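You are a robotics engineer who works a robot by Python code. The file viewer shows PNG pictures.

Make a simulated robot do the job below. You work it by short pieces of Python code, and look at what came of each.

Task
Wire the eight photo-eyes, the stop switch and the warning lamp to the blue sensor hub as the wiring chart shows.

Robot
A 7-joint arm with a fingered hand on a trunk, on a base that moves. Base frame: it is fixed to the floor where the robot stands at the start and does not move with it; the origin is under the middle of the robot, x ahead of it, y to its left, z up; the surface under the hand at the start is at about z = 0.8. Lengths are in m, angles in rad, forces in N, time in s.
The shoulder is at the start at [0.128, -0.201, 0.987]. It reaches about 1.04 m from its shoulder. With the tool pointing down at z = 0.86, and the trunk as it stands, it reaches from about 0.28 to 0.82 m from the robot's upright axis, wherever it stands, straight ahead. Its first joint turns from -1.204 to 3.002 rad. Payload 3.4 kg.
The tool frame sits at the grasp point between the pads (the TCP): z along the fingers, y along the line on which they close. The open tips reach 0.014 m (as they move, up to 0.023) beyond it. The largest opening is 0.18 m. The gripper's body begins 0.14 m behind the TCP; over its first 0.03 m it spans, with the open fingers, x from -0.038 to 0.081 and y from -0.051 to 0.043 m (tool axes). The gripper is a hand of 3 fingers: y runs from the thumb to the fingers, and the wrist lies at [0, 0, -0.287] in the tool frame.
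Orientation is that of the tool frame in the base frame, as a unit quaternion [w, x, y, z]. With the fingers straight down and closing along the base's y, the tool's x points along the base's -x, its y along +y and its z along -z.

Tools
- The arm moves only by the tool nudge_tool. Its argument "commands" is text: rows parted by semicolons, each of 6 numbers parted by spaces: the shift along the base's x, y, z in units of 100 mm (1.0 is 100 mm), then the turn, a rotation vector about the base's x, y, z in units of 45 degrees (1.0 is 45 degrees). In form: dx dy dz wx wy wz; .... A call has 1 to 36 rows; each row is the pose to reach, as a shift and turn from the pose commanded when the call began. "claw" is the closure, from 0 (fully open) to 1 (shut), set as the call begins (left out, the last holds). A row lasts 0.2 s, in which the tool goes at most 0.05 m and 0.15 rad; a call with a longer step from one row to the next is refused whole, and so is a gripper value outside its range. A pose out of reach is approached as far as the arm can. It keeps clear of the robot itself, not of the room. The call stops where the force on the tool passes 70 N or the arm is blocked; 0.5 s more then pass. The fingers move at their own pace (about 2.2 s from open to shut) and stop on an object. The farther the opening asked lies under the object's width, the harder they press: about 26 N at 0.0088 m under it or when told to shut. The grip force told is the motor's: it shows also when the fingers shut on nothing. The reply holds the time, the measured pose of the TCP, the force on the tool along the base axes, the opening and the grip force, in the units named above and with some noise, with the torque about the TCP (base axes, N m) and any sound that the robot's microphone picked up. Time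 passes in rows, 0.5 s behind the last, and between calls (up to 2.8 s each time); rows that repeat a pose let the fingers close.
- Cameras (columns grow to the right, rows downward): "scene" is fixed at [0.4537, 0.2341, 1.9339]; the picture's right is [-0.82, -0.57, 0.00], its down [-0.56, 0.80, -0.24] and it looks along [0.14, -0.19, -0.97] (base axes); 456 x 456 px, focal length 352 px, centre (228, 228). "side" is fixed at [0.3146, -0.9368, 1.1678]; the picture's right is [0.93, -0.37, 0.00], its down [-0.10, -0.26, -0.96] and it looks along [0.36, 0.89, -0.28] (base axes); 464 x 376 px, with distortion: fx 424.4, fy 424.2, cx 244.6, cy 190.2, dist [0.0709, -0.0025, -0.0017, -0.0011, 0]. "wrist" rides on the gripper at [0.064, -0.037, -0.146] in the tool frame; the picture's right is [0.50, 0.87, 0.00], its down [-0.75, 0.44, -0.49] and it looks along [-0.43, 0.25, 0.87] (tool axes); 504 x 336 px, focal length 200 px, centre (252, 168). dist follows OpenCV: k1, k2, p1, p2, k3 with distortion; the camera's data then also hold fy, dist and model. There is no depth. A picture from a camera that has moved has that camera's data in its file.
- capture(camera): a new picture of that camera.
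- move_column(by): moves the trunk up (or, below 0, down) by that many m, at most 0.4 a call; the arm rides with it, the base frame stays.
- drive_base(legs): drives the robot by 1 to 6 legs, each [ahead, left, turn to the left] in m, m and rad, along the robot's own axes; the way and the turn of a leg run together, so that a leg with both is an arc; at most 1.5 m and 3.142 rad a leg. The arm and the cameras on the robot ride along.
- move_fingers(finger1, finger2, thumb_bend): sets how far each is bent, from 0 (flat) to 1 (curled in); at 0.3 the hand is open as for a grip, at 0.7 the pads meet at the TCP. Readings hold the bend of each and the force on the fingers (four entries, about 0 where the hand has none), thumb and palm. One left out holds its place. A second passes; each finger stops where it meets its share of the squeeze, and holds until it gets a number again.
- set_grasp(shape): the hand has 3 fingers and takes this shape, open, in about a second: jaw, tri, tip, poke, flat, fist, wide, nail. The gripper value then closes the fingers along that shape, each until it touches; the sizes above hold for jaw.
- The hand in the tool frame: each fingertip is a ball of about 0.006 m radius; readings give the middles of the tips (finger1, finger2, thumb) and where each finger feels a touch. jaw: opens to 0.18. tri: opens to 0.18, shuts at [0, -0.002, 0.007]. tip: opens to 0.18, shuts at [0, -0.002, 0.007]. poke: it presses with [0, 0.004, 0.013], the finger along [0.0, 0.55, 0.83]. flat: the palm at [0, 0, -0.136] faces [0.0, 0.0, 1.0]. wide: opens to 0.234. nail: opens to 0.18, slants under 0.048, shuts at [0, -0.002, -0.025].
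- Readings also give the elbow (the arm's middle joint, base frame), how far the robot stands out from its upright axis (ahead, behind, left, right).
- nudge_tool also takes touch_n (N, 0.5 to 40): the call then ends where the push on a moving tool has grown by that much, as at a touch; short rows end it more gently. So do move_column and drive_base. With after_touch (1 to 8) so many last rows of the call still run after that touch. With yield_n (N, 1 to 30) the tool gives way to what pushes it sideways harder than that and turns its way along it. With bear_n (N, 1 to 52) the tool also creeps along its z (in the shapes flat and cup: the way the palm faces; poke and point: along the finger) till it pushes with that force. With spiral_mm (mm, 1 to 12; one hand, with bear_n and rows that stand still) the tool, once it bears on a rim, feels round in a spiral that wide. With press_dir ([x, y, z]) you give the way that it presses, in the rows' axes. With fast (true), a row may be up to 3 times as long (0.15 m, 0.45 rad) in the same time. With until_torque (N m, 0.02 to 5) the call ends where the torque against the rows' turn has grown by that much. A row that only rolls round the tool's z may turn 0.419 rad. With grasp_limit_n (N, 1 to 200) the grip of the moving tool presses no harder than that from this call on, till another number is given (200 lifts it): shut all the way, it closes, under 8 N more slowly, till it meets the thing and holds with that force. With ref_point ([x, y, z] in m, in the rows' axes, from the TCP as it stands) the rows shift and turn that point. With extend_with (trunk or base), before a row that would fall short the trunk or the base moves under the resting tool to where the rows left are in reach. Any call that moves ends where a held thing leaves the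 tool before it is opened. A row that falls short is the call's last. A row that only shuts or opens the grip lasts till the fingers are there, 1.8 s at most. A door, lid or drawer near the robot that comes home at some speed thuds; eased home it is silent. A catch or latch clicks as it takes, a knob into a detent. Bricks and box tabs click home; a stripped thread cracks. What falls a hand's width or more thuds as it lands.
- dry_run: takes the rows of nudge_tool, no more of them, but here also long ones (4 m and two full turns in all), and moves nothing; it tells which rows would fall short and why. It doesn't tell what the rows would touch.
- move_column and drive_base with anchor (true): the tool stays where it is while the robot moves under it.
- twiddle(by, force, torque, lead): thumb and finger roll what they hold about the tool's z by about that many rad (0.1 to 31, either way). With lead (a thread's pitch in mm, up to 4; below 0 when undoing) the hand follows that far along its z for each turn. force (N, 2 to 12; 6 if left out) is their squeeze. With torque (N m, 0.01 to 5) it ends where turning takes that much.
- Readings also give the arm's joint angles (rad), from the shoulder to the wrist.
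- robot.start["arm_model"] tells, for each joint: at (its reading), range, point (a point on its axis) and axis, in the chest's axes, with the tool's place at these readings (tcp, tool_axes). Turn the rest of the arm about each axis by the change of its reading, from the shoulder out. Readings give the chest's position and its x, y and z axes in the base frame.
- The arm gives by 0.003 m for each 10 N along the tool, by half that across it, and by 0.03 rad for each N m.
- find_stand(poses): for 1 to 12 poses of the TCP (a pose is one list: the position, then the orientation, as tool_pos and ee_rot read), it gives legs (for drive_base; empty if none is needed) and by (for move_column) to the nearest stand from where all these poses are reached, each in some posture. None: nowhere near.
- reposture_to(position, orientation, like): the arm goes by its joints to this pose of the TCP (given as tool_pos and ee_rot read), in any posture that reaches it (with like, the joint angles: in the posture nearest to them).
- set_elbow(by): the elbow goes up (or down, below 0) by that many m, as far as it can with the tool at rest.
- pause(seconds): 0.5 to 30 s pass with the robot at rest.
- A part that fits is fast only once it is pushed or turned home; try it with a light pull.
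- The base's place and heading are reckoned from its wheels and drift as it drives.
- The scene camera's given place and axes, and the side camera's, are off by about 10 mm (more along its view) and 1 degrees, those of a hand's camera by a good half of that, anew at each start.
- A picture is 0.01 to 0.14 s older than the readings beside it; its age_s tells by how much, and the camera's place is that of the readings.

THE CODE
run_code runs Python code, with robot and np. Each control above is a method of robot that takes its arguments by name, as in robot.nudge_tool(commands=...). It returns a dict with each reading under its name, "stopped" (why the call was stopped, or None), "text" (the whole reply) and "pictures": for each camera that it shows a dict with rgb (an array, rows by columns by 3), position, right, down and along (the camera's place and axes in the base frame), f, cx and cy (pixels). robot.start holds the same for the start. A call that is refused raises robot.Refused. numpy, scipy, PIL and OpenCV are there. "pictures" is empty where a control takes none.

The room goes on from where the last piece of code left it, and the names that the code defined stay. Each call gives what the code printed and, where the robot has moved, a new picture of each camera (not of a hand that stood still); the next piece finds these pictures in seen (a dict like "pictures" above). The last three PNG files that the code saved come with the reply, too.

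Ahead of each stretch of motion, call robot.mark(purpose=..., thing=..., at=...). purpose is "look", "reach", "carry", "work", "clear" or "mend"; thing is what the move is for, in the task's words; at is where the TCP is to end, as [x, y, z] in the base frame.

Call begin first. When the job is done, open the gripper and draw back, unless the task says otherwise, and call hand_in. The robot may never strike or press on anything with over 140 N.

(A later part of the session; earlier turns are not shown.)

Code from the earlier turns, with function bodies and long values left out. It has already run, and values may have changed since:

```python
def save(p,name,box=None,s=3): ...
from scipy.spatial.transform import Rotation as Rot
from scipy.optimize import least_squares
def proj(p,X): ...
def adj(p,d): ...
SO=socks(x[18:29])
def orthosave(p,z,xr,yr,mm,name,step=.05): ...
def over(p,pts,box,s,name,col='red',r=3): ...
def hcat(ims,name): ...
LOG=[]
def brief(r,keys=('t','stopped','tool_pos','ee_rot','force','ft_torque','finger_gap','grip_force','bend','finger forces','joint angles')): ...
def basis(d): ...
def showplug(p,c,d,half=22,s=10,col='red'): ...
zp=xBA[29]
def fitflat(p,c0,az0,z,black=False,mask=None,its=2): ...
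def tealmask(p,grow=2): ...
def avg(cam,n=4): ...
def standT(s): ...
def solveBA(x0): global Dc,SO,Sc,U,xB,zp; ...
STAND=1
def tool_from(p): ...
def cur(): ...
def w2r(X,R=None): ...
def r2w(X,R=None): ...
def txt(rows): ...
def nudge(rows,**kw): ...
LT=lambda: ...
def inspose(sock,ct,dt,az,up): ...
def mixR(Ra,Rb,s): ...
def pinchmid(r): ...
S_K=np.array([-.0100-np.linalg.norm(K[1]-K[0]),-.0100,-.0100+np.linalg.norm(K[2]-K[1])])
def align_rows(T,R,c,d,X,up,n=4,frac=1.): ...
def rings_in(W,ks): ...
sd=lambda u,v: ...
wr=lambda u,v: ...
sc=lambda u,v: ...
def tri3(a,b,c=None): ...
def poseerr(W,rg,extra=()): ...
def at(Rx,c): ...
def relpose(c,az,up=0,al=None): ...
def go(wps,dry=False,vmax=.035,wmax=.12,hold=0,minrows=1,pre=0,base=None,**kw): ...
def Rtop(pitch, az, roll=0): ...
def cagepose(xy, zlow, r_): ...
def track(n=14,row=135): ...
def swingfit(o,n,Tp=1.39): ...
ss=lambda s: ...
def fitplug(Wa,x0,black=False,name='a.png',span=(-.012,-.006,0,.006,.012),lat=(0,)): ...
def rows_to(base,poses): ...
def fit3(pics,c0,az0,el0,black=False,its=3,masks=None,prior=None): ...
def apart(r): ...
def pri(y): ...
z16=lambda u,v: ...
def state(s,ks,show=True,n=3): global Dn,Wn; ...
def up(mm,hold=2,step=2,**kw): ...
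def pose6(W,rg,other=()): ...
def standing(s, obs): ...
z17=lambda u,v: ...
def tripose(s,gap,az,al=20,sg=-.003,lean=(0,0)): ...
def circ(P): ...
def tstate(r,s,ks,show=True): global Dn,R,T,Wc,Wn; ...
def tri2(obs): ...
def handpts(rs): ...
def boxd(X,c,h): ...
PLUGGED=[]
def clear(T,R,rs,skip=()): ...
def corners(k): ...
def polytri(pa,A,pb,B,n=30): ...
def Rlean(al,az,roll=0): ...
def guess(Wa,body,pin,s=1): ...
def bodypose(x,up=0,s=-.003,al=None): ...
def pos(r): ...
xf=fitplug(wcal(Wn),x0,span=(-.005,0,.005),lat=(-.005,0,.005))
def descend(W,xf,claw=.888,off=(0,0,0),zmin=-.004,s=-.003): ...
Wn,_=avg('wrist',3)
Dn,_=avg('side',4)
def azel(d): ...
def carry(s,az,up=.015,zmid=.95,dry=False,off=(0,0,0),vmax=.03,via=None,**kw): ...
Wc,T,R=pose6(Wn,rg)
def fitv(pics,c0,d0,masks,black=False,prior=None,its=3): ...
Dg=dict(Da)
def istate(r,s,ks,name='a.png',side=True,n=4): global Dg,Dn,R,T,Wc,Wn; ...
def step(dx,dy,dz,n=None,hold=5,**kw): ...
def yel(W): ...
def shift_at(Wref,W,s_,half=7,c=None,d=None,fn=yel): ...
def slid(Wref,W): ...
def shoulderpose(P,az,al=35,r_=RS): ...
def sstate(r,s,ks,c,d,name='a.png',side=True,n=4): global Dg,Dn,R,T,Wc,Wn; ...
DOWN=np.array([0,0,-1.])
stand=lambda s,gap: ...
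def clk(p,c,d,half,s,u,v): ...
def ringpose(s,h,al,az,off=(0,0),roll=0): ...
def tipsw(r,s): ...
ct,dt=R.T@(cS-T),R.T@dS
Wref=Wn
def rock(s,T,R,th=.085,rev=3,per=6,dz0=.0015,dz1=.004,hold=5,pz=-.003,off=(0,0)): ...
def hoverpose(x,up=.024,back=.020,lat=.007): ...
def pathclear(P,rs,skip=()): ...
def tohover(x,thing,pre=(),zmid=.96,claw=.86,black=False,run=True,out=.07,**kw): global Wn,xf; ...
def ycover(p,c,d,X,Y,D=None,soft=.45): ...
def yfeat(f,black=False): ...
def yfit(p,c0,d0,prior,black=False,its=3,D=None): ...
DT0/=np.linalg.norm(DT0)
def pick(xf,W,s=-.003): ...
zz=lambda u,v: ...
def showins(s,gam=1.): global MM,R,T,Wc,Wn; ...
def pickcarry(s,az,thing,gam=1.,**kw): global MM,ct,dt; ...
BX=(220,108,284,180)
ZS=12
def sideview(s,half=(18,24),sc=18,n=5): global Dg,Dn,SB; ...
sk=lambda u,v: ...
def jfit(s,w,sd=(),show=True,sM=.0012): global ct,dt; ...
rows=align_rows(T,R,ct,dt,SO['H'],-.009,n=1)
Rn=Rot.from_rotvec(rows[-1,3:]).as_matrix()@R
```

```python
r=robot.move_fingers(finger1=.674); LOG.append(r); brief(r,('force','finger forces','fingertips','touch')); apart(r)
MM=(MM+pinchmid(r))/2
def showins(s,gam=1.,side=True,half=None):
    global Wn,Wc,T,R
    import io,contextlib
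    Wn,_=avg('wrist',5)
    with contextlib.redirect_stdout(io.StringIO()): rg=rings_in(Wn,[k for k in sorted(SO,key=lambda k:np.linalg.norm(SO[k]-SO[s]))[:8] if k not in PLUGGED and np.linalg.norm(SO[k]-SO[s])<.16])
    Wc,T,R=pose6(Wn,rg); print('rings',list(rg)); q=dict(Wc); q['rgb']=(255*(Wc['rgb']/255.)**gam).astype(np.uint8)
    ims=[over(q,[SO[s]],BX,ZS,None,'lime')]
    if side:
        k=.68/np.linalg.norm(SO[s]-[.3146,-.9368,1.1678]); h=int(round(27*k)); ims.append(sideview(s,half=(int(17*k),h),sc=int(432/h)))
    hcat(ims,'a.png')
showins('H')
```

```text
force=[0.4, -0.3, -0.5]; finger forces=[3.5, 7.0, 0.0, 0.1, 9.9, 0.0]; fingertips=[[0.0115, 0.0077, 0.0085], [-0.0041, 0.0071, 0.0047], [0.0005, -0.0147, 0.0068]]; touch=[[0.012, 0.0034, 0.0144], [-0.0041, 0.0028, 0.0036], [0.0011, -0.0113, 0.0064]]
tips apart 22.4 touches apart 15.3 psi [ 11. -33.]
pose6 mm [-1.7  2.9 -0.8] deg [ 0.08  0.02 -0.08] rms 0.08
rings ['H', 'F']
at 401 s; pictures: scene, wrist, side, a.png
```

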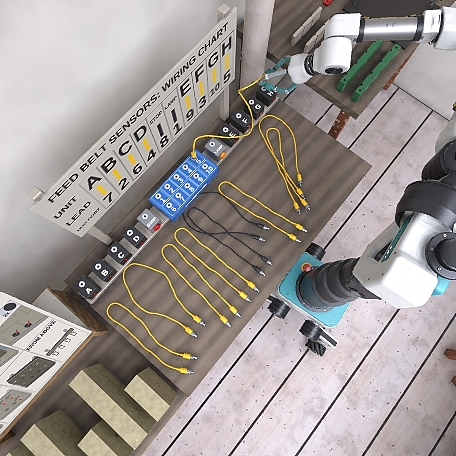

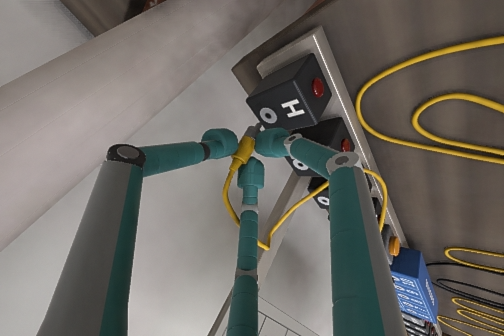

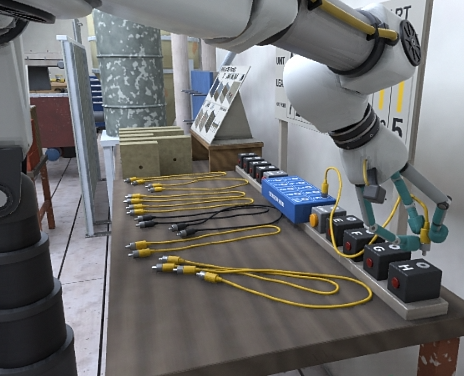

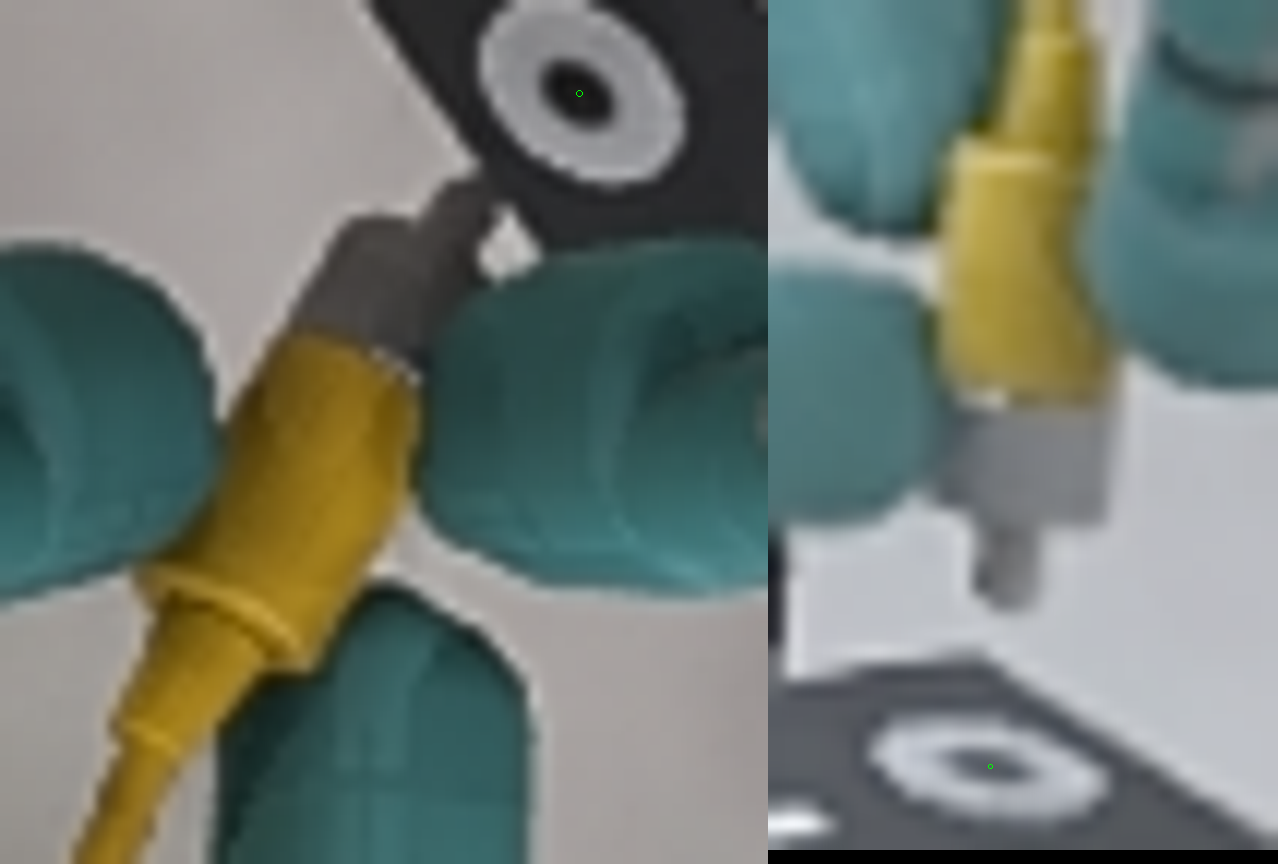

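```python
jfit('H',[(148,728),(228,618),(468,203)],[(-.0204,(1058,42)),(.010,(1028,398)),(.0272,(1007,585))],show=False)
robot.mark(purpose='work',thing='plug into photo-eye H',at=list(map(float,w2r(T+align_rows(T,R,ct,dt,SO['H'],-.009,n=1)[0,:3]))))
r=nudge(align_rows(T,R,ct,dt,SO['H'],.003,n=4)); KH=['H','G','F']; istate(r,'H',KH)
```

```text
res [ 0.9  1.6 -0.4 -1.7  0.4  0.3  1.3  0.5  0.3 -0.9  0.3 -0.  -1.  -0.1 -0.7] sd tilt 1.3
ct [ 0.0027 -0.0048  0.0078] dt [0.7268 0.1056 0.6786] alpha 47 pinch at s -4.6 tip [-4.1 -4.  17.1] top leans [6.6 7.1]
pose6 mm [-1.3  2.1  1.1] deg [ 0.1   0.   -0.01] rms 0.09
t 402.6  | rings 2 tip [ 0.3 -0.3  2.8] top leans [0.1 0. ] F [-0.6, 0.0, 0.0] M [-0.05, 0.02, 0.01] ff [3.4, 7.0, 9.9] []
at 403 s; pictures: scene, wrist, side, a.png
```

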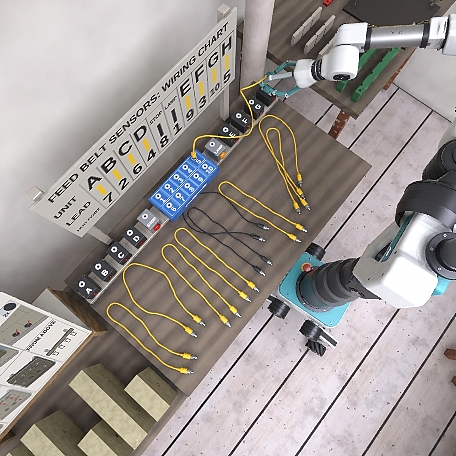

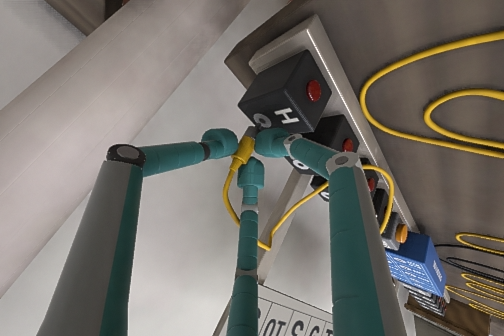

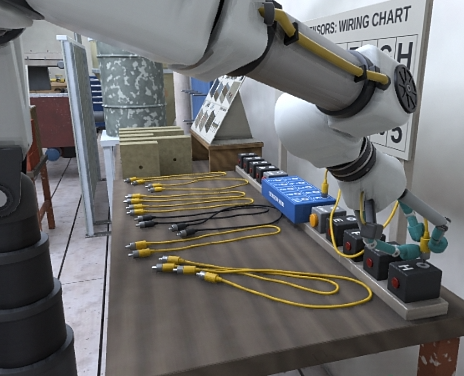

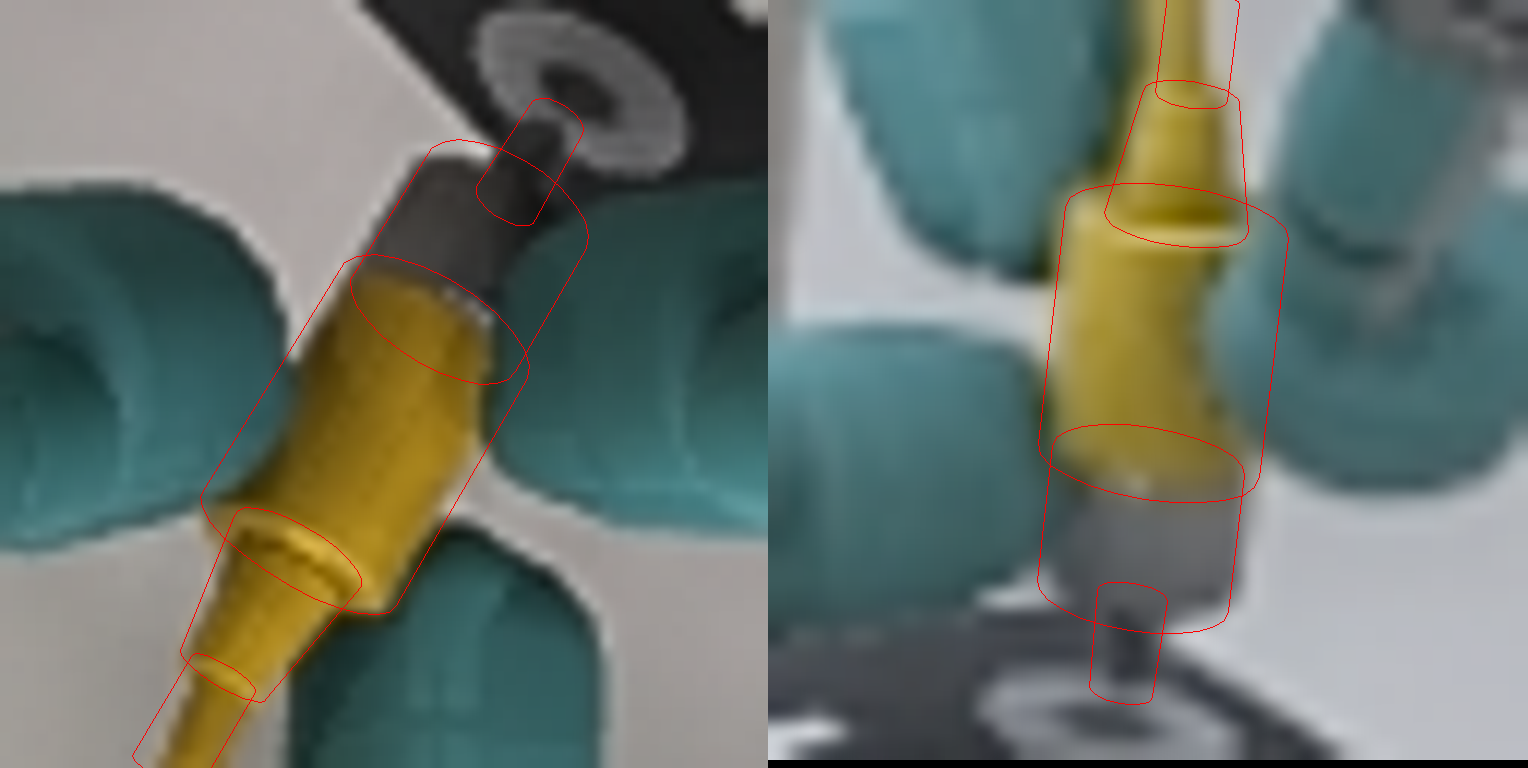

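```python
def rockposes(s,T,R,dz0,dz1,rev=2,th=.085,per=6,lead=()):
    piv=SO[s]+[0,0,-.003]; n=int(rev*per); P=[(T-[0,0,z],R) for z in lead]
    for k in range(1,n+2):
        a=th*min(1,k/2,(n+1-k)/1.5); ph=2*np.pi*k/per; Q=Rot.from_rotvec([a*np.cos(ph),a*np.sin(ph),0]).as_matrix()
        P.append((piv+Q@(T-[0,0,dz0+(dz1-dz0)*k/(n+1)]-piv),Q@R))
    return P
def rep(r,s):
    try: sl=np.round(slid(Wref,avg('wrist',2)[0]),1)
    except Exception as e: sl=None
    print('t',r['t'],(r['stopped'] or '')[:45],'z %.1f'%((pos(r)[0][2]-Z0)*1e3),'F',r.get('mean force') or r['force'],'ff',[r['finger forces'][i] for i in(0,1,4)],'slid',sl,'HEARD',r.get('heard')); return sl
Wref=Wn; Z0=pos(r)[0][2]
h=.0035; T1=T+[-.0005,.0002,0]
P=rockposes('H',T1,R,h+.004,h+.0085,lead=[.002,.004,h+.002,h+.0035]); P+=[P[-1]]*2
r=nudge(rows_to((T,R),P),touch_n=8); sl=rep(r,'H'); istate(r,'H',KH)
```

```text
t 406.6  z -8.7 F [-0.02, -1.63, 5.15] ff [0.3, 8.0, 9.2] slid [-1.4 -0.1] HEARD None
pose6 mm [-2.   3.4  0.8] deg [ 0.1   0.01 -0.02] rms 0.12
t 406.6  | rings 2 tip [ 1.2 -0.8 -6.2] top leans [-0.1 -0.1] F [-0.02, -1.63, 5.15] M [-0.04, -0.04, 0.01] ff [0.3, 8.0, 9.2] []
at 407 s; pictures: scene, wrist, side, a.png
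```

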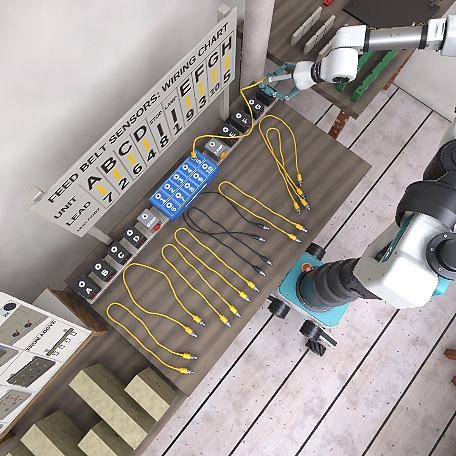

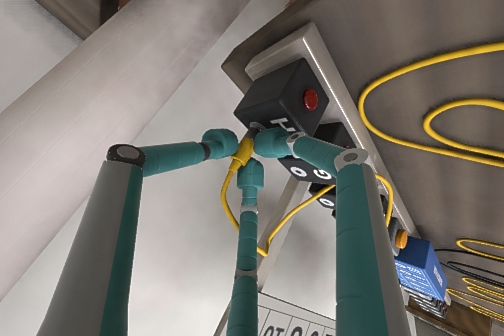

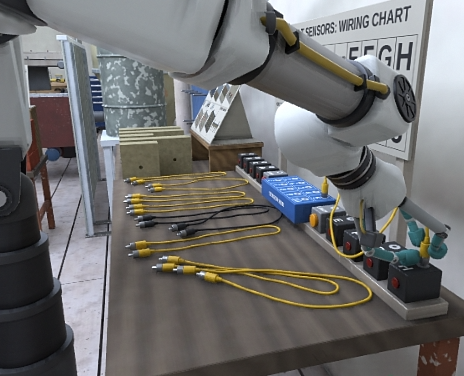

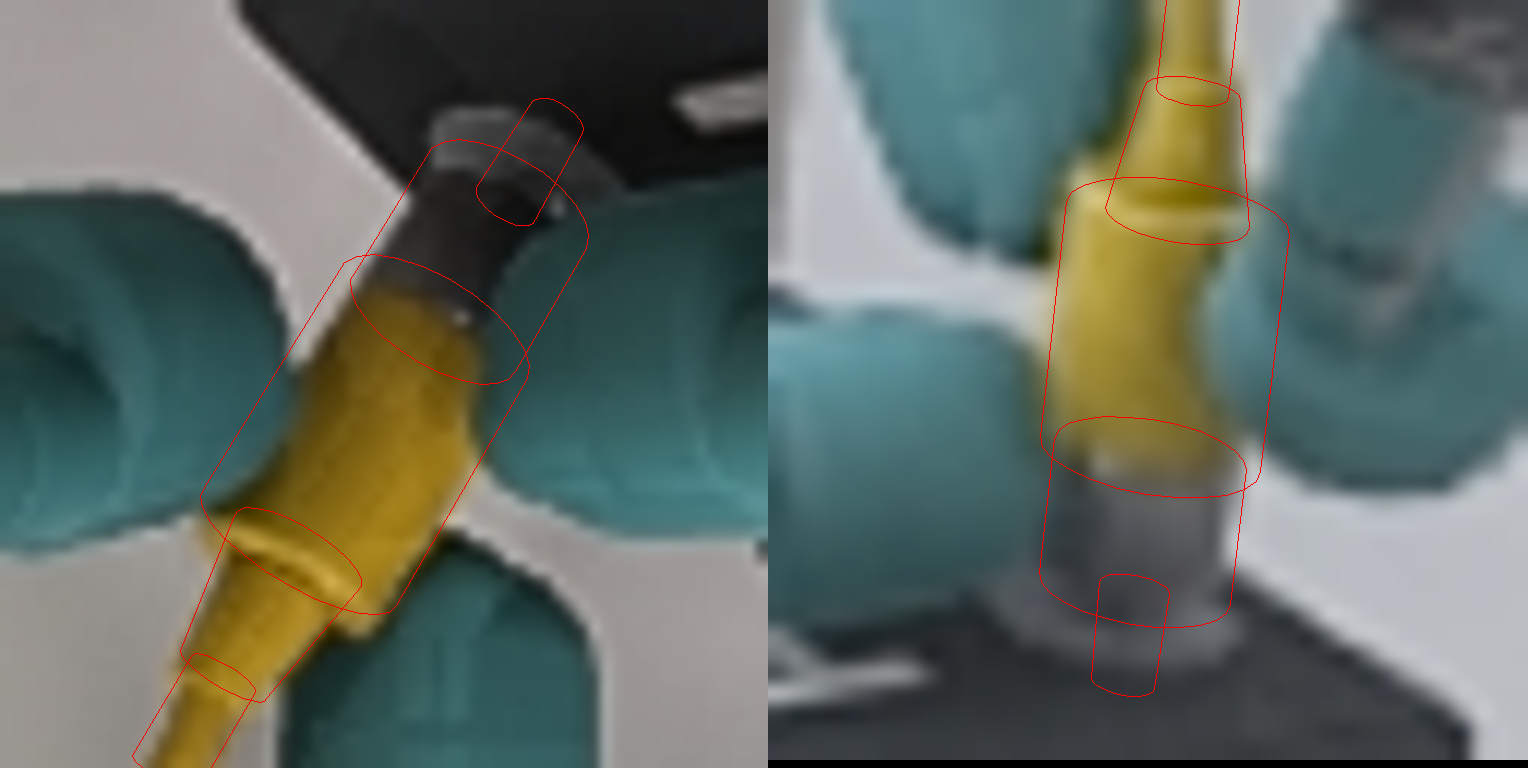

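```python
P=rockposes('H',T+[0,-.0006,0],R,.0005,.005,rev=2.5); P+=[P[-1]]*2
r=nudge(rows_to((T,R),P),touch_n=4); sl=rep(r,'H'); istate(r,'H',KH)
```

```text
t 408.8 stopped in row 8: the force on the tool chang z -10.6 F [-0.7, 1.4, 1.7] ff [0.3, 9.0, 8.1] slid [-2.2  0.9] HEARD None
pose6 mm [-1.8  3.   0.2] deg [ 0.07  0.01 -0.04] rms 0.14
t 408.8 stopped in row 8: the force on the tool  | rings 2 tip [ 1.9 -1.4 -7.9] top leans [ 0.2 -3.6] F [-0.7, 1.4, 1.7] M [0.0, -0.05, 0.04] ff [0.3, 9.0, 8.1] []
at 409 s; pictures: scene, wrist, side, a.png
```

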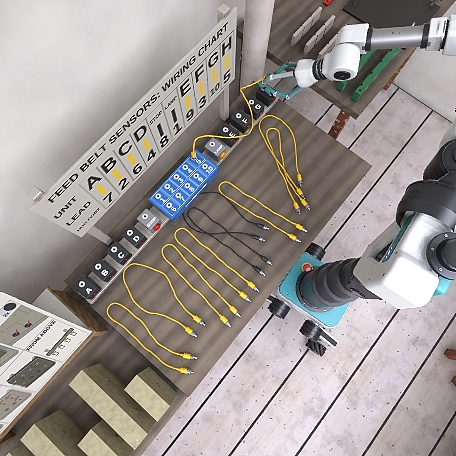

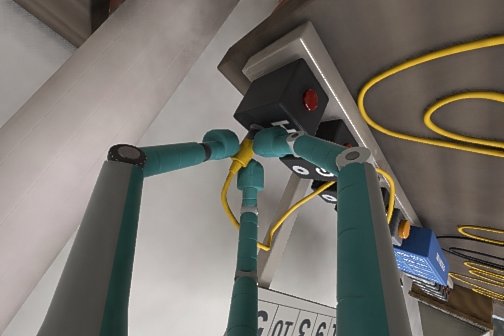

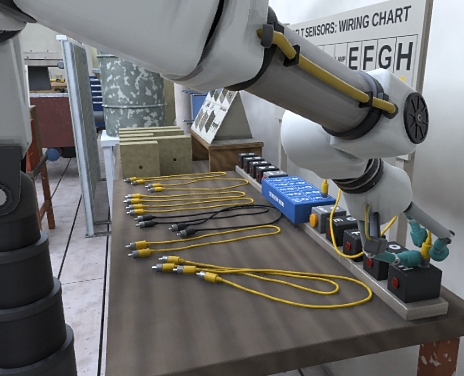

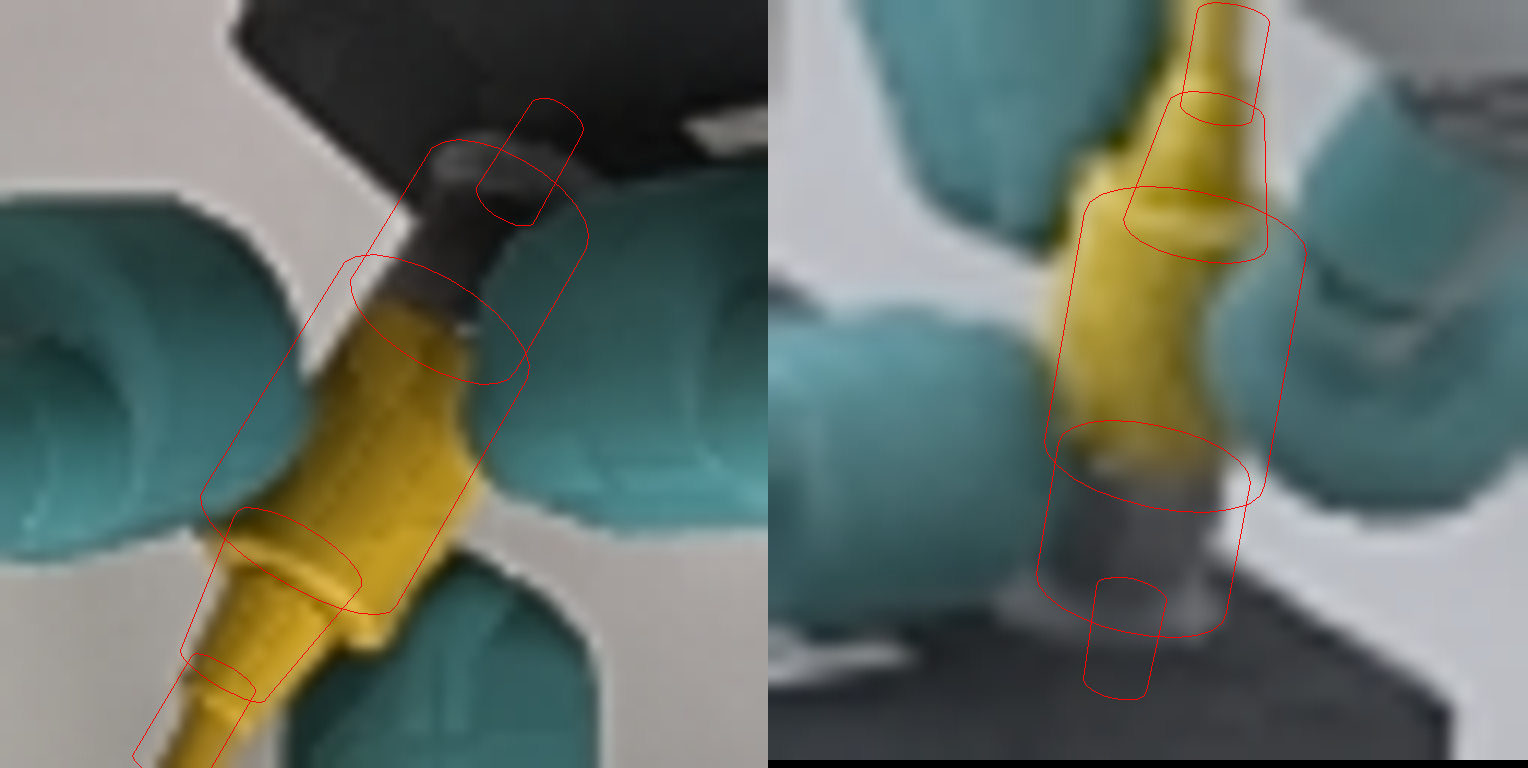

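```python
def upright(s,T,R):
    d=R@dt; ax=np.cross(d,DOWN); Q=Rot.from_rotvec(ax).as_matrix(); piv=SO[s]+[0,0,-.003]; return piv+Q@(T-piv),Q@R
T1,R1=upright('H',T,R)
P=rockposes('H',T1,R1,.003,.007,rev=3); P=[(T1-[0,0,.002],R1)]+P+[P[-1]]*2
r=nudge(rows_to((T,R),P)); sl=rep(r,'H'); istate(r,'H',KH); tipsw(r,'H')
```

```text
t 413.4  z -14.6 F [-0.4, -0.61, 6.29] ff [0.1, 8.5, 9.0] slid [-5.6 -0.1] HEARD snap
pose6 mm [-1.2  2.3  0.3] deg [ 0.05  0.   -0.03] rms 0.10
t 413.4  | rings 2 tip [  1.8  -2.9 -12.6] top leans [-0.4 -0.2] F [-0.4, -0.61, 6.29] M [-0.08, -0.07, 0.0] ff [0.1, 8.5, 9.0] ['heard: snap']
 tips [array([-11.3,   3.4,  12.6]), array([ 3.9, 11.5, 26.5]), array([  3.7, -10.2,  21.3])]
 touch [None, array([ 4.1,  7.7, 26.2]), array([ 5.1, -7.9, 20.7])]
at 413 s; pictures: scene, wrist, side, a.png
```

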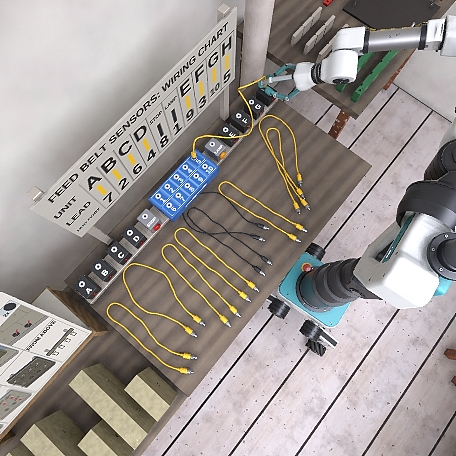

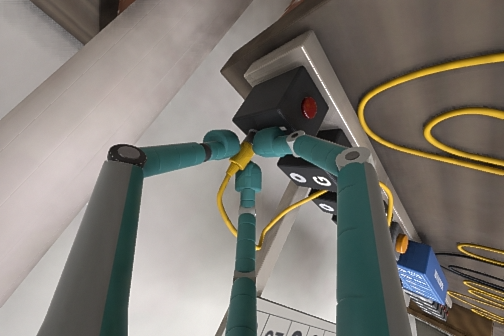

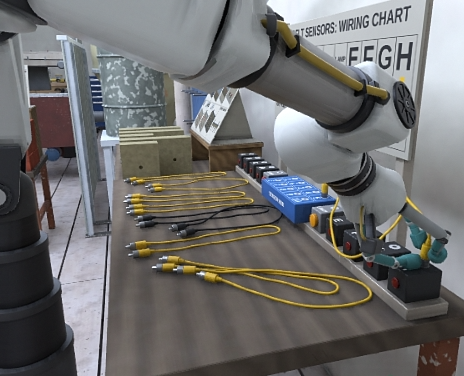

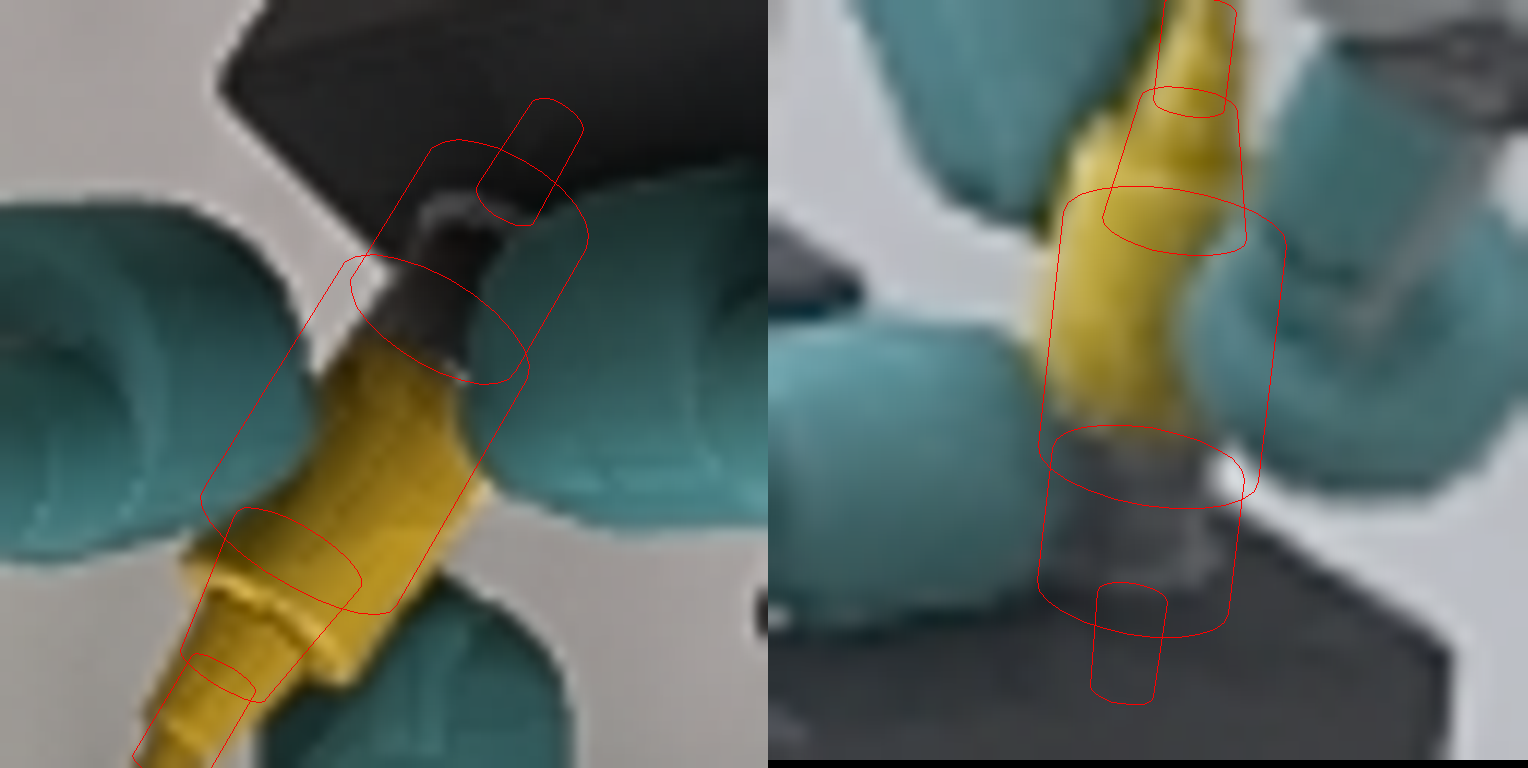

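```python
def release(r,s,side=(0,0),pull=2.,claw=.82,nxt=None):
    F=(r.get('mean force') or r['force'])[2]; z0=pos(r)[0][2]
    r=step(0,0,(F+pull)*.9,n=2,hold=2); print('pull: F',r['mean force'],'rose %.1f'%((pos(r)[0][2]-z0)*1e3),'HEARD',r.get('heard'))
    if s not in PLUGGED: PLUGGED.append(s)
    return r
r=release(r,'H')
T,R=r2w(*cur()); b=-R[:,2]*[1,1,0]; b/=np.linalg.norm(b)
robot.mark(purpose='clear',thing='plug in photo-eye H',at=list(map(float,w2r(T+b*.07+[0,0,.05]))))
r=go([(T+b*.004+[0,0,.012],R),(T+b*.03+[0,-.006,.035],R),(T+b*.08+[0,-.01,.05],R)],pre=1,vmax=.02,claw=.83); print(r.get('heard'),r['force'])
Sn,_=avg('scene',6); Sa=adj(Sn,U['S']); Dn,_=avg('side',4); Da=adj(Dn,U['D'])
orthosave(Sa,zp,(.36,.9),(-.52,.1),.7,'a.png'); save(Dn,'b.png',(120,130,464,330),3.5)
```

```text
pull: F [-0.36, -0.22, -2.7] rose 2.1 HEARD None
rows 8 miss mm [0.2 1.3 2.8] deg [ 0.1 -0.1  0. ]
None [0.8, 0.2, 0.4]
at 418 s; pictures: scene, wrist, side, a.png, b.png
```

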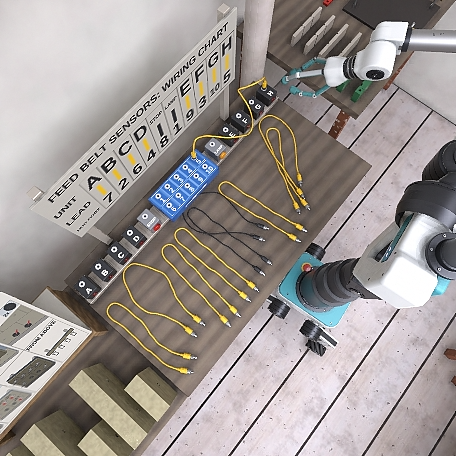

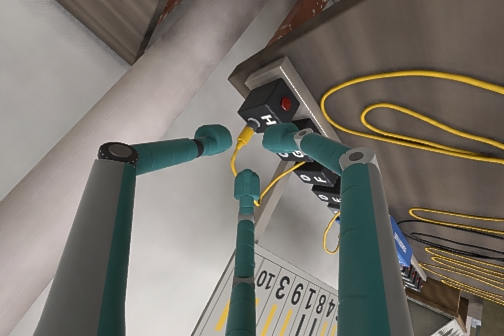

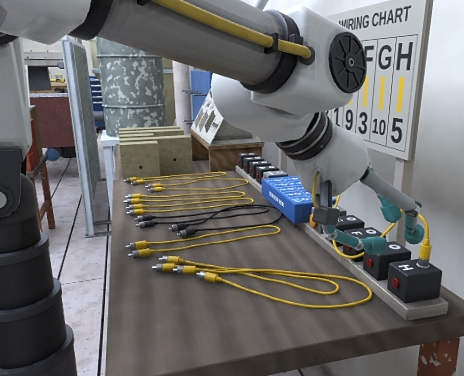

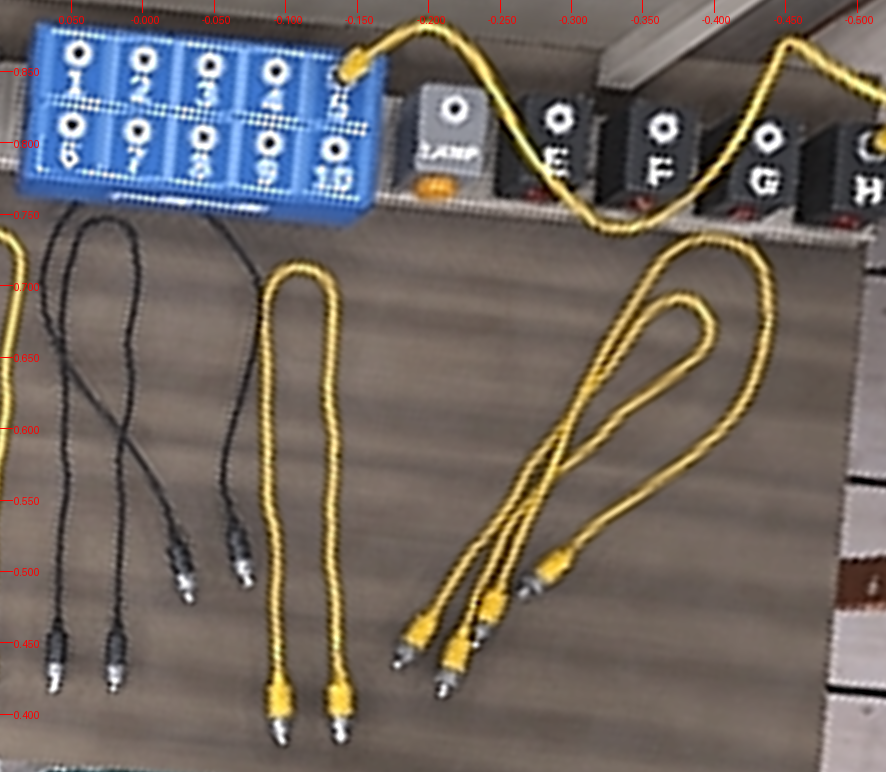

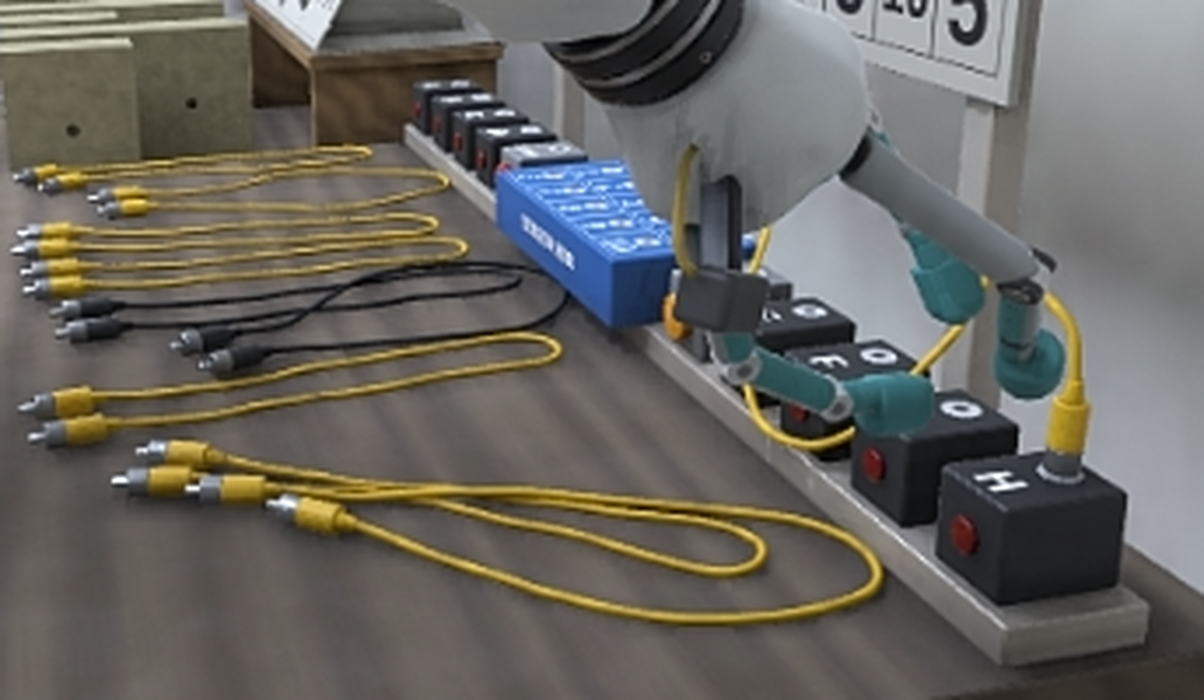

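```python
def opx(u,v,xr=.9,yr=.1,mm=.7): return np.array([xr-v*mm/1e3,yr-u*mm/1e3])
def oguess(b,p,**kw):
    a,c=opx(*b,**kw),opx(*p,**kw); return np.r_[a,np.arctan2(*(a-c)[::-1])]
x2=oguess((556,565),(522,592)); x2,e=fitflat(Da,x2,x2[2],zp,black=False,mask=tealmask(Da),its=3); print(x2,e)
r=tohover(x2,'plug of the yellow lead for F',out=.02,zmid=.94,vmax=.04,wmax=.135)
```

```text
[ 0.504  -0.2848 -0.7854] 2.1071641421876826
19 every row is in reach
clear ('bench', (23, 44))
rows 19 miss mm [-2.  -0.5 -0.4] deg [0.3 0.1 0.3]
t=423.0; stopped=None; force=[-0.6, 1.0, -0.3]; joint angles=[1.23, 1.162, -1.763, 1.592, -0.949, 1.419, 2.039]
plug [ 0.5053 -0.2871 -0.8381] moved mm [ 1.3 -2.3] deg -3.0 e [np.float64(1.02), np.float64(1.02), np.float64(1.02)]
at 423 s; pictures: scene, wrist, side, a.png
```

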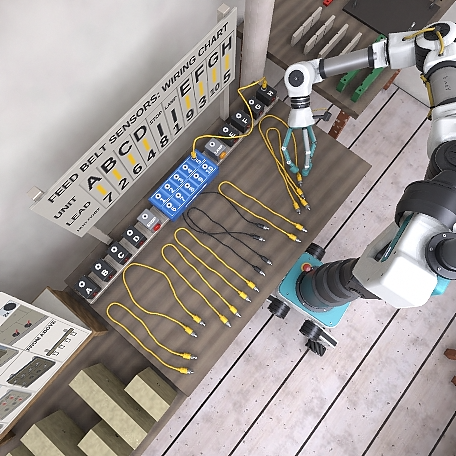

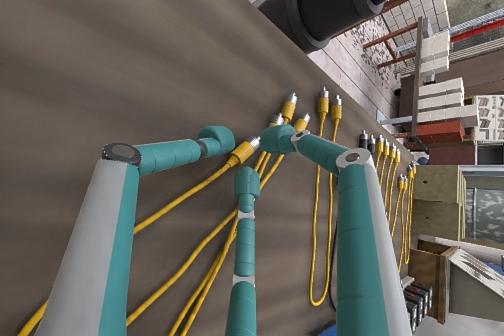

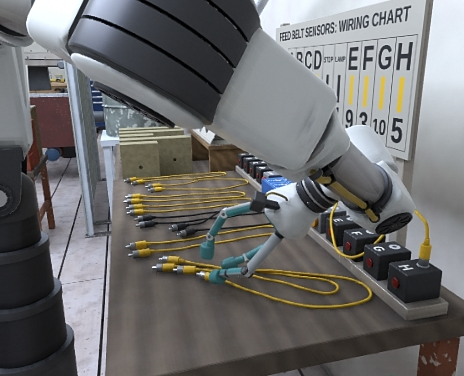

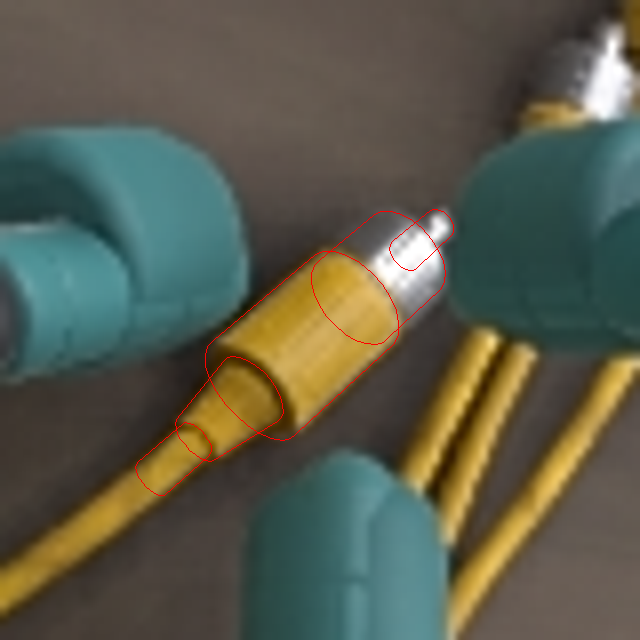

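```python
def pick(xf,W,s=-.003,f1=.665):
    r=descend(W,xf,s=s)
    if r['force'][2]>7 or r['finger forces'][0]>1: print('CHECK',r['force'],r['finger forces']); return None
    if pos(r)[0][2]-bodypose(xf,0,s)[0][2]>.0022: print('STOPPED HIGH'); return None
    r=robot.move_fingers(finger1=f1,finger2=.81,thumb_bend=.81); LOG.append(r); apart(r); print(r['finger forces'],r['fingertips'][1:],r['force'])
    t=np.array(r['fingertips']); ap=np.linalg.norm(t[1]-t[2])
    if not(.0195<ap<.026 and min(r['finger forces'][1],r['finger forces'][4])>5.5): print('BAD GRIP'); return None
    return r
def carry(s,az,up=.015,zmid=.95,dry=False,off=(0,0,0),vmax=.035,via=None,**kw):
    T,R=r2w(*cur()); Ti,Ri=inspose(SO[s],ct,dt,az,up); Ti=Ti+off
    back=-np.array([np.cos(az),np.sin(az),0])
    wps=[(T+(Ti-T)*[.08,.08,0]+[0,0,(zmid-T[2])*.45],mixR(R,Ri,.1)),(np.r_[(T+(Ti-T)*.5)[:2],zmid] if via is None else np.array(via),mixR(R,Ri,.7)),(Ti+back*.03+[0,0,max(.018,zmid-.012-Ti[2])],Ri),(Ti,Ri)]
    if dry: print('clear',pathclear([(T+[0,0,.01],R)]+wps,[.016,.012,.012]))
    return go(wps,dry=dry,vmax=vmax,**kw)
def pickcarry(s,az,thing,gam=1.,side=True,grip=True,**kw):
    global ct,dt,MM
    r=pick(xf,Wn) if grip else LOG[-1]
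    if r is None: return None
    t=np.array(r['fingertips']); dt=DT0.copy(); ct=(t[1]+t[2])/2+dt*.005; m0=pinchmid(r)
    d=carry(s,az,dry=True,**kw)
    if 'every row' not in d['text']: print(d['text'][:600]); return None
    robot.mark(purpose='carry',thing=thing,at=list(map(float,w2r(inspose(SO[s],ct,dt,az,.015)[0]))))
    r=carry(s,az,off=(.002,0,0),**kw); brief(r,('t','stopped','force','finger forces','fingertips')); apart(r)
    MM=(pinchmid(r)*2+m0)/3; print('M',MM); showins(s,gam,side); return r
r=pickcarry('F',-.1,'plug of the yellow lead to photo-eye F',zmid=.945)
```

```text
end - plan mm [-1.  0.  1.] rows 10 None [0.0, 0.1, -0.1] [0.1, 0.0, 0.1, 0.0, 0.0, 0.1]
tips apart 22.2 touches apart 15.2 psi [13. -7.]
[0.1, 8.7, 0.0, 0.1, 8.9, 0.0] [[-0.01, 0.0129, 0.0081], [-0.0008, -0.007, 0.0045]] [0.8, 0.1, 0.4]
clear ('bench', (24, 44))
18 every row is in reach
rows 18 miss mm [-1.5  1.6 -0.6] deg [ 0.1 -0.2 -0.3]
t=431.4; stopped=None; force=[-0.7, 0.1, 0.1]; finger forces=[0.0, 8.3, 0.0, 0.0, 8.5, 0.0]; fingertips=[[0.0127, 0.0069, 0.0065], [-0.01, 0.0129, 0.0081], [-0.0008, -0.007, 0.0045]]
tips apart 22.2 touches apart 15.0 psi [12.  4.]
M [-0.0057  0.0024  0.0063]
pose6 mm [-2.5  1.4  1. ] deg [ 0.15  0.01 -0.11] rms 0.10
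rings ['F', 'E', 'G']
at 431 s; pictures: scene, wrist, side, a.png
```

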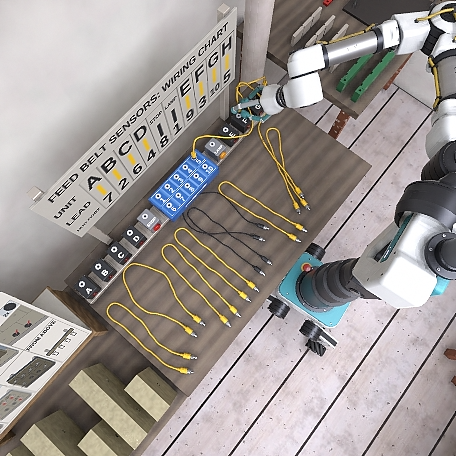

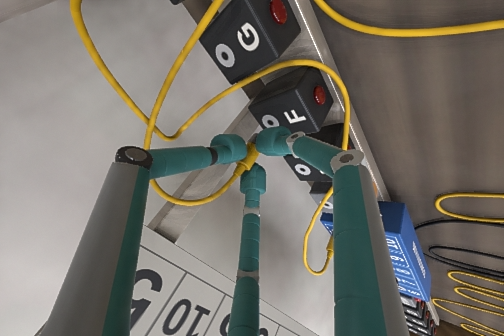

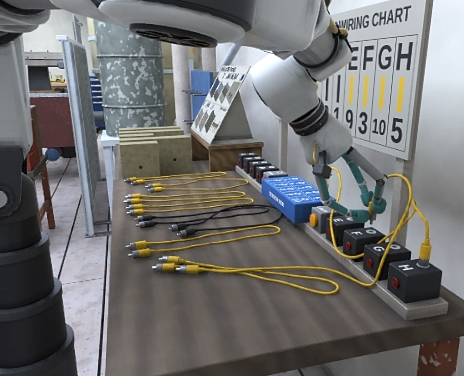

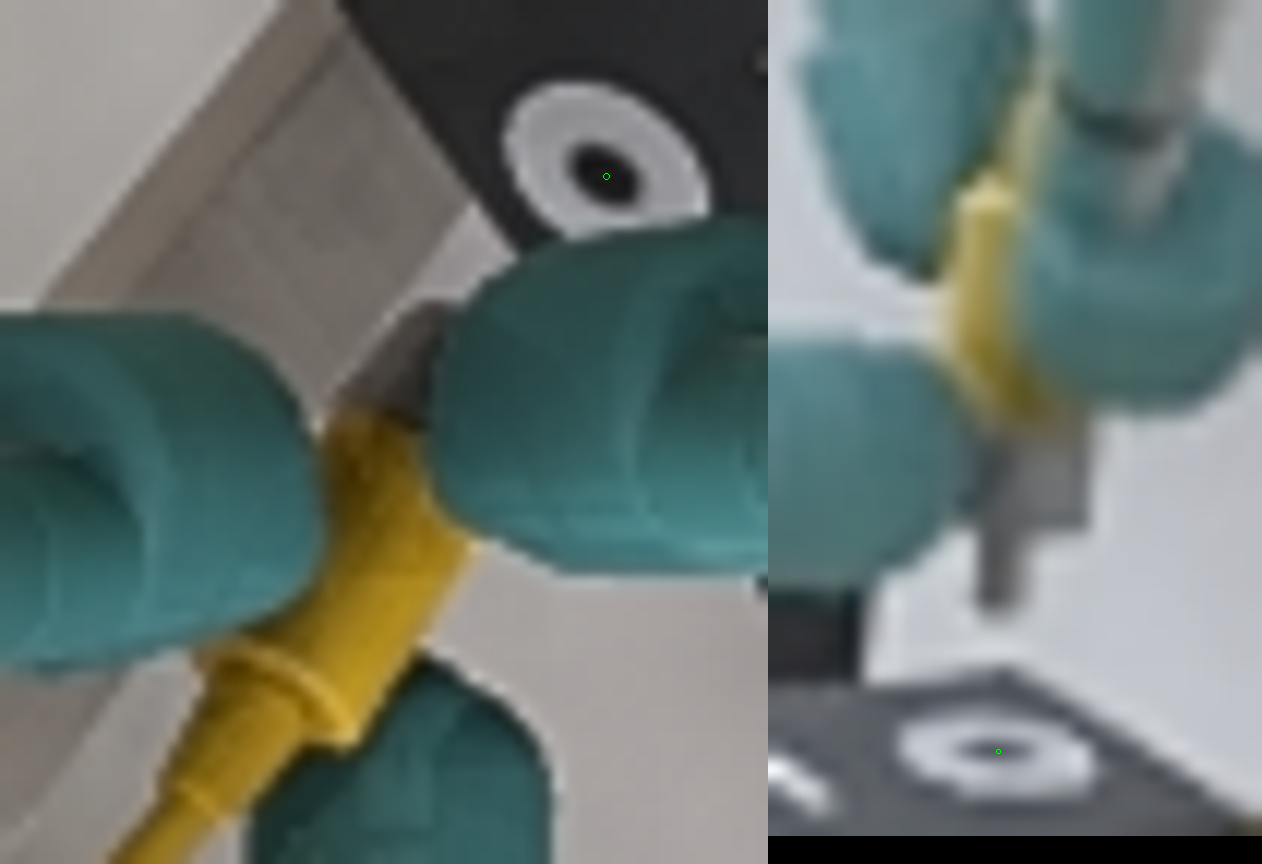

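```python
def seat(s,first=True,ks=None,maxseg=4,h=.003,show='a.png',off=(0,0)):
    # from the hover: align, enter and rock until the snap is heard
    global Wref,Z0,T,R
    Wref=Wn; Z0=r2w(*tool_from(Wn))[0][2]
    rows=align_rows(T,R,ct,dt,SO[s]+np.r_[off,0],h,n=max(3,int(np.ceil(np.arccos(-(R@dt)[2])/.06))))
    Rz=standT(U['st'][STAND])[0]; T1=T+Rz@rows[-1,:3]; R1=Rot.from_rotvec(Rz@rows[-1,3:]).as_matrix()@R
    robot.mark(purpose='work',thing='plug into '+(('hub port '+s) if s.isdigit() else s),at=list(map(float,w2r(T1-[0,0,h+.009]))))
    P=rockposes(s,T1,R1,h+.004,h+.0085,lead=[0.001,.003,h+.002,h+.0035])
    r=nudge(np.r_[rows,rows_to((T,R),P)],touch_n=10); sl=rep(r,s); base=P[-1]
    for k in range(maxseg):
        F=r['force'][2]
        if r['stopped'] or 'snap' in str(r.get('heard')): break
        if F>7.6 or sl is None or abs(sl[1])>2.2 or sl[0]<-5.5: print('HOLD'); break
        dz=np.clip((6.2-F)*.9,0,2)*1e-3
        P=rockposes(s,*base,dz+.0004,dz+(.0032 if k==0 else .0018),rev=1.5 if k==0 else 1.17); r=nudge(rows_to(base,P)); base=P[-1]; sl=rep(r,s)
    return r
jfit('F',[(197,798),(275,693),None,(401,472)],[(.0215,(1006,525)),(.0272,(998,592))],show=True)
```

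```text
res [-0.   1.5 -0.8 -1.6  1.4  0.2  0.6  0.4  0.8 -0.6 -0.3  0.3  0.3] sd tilt 2.1
ct [-0.0021  0.0017  0.0098] dt [0.7029 0.1446 0.6964] alpha 46 pinch at s -4.9 tip [-2.2 -1.5 15. ] top leans [5.6 4.1]
at 431 s; pictures: a.png
```

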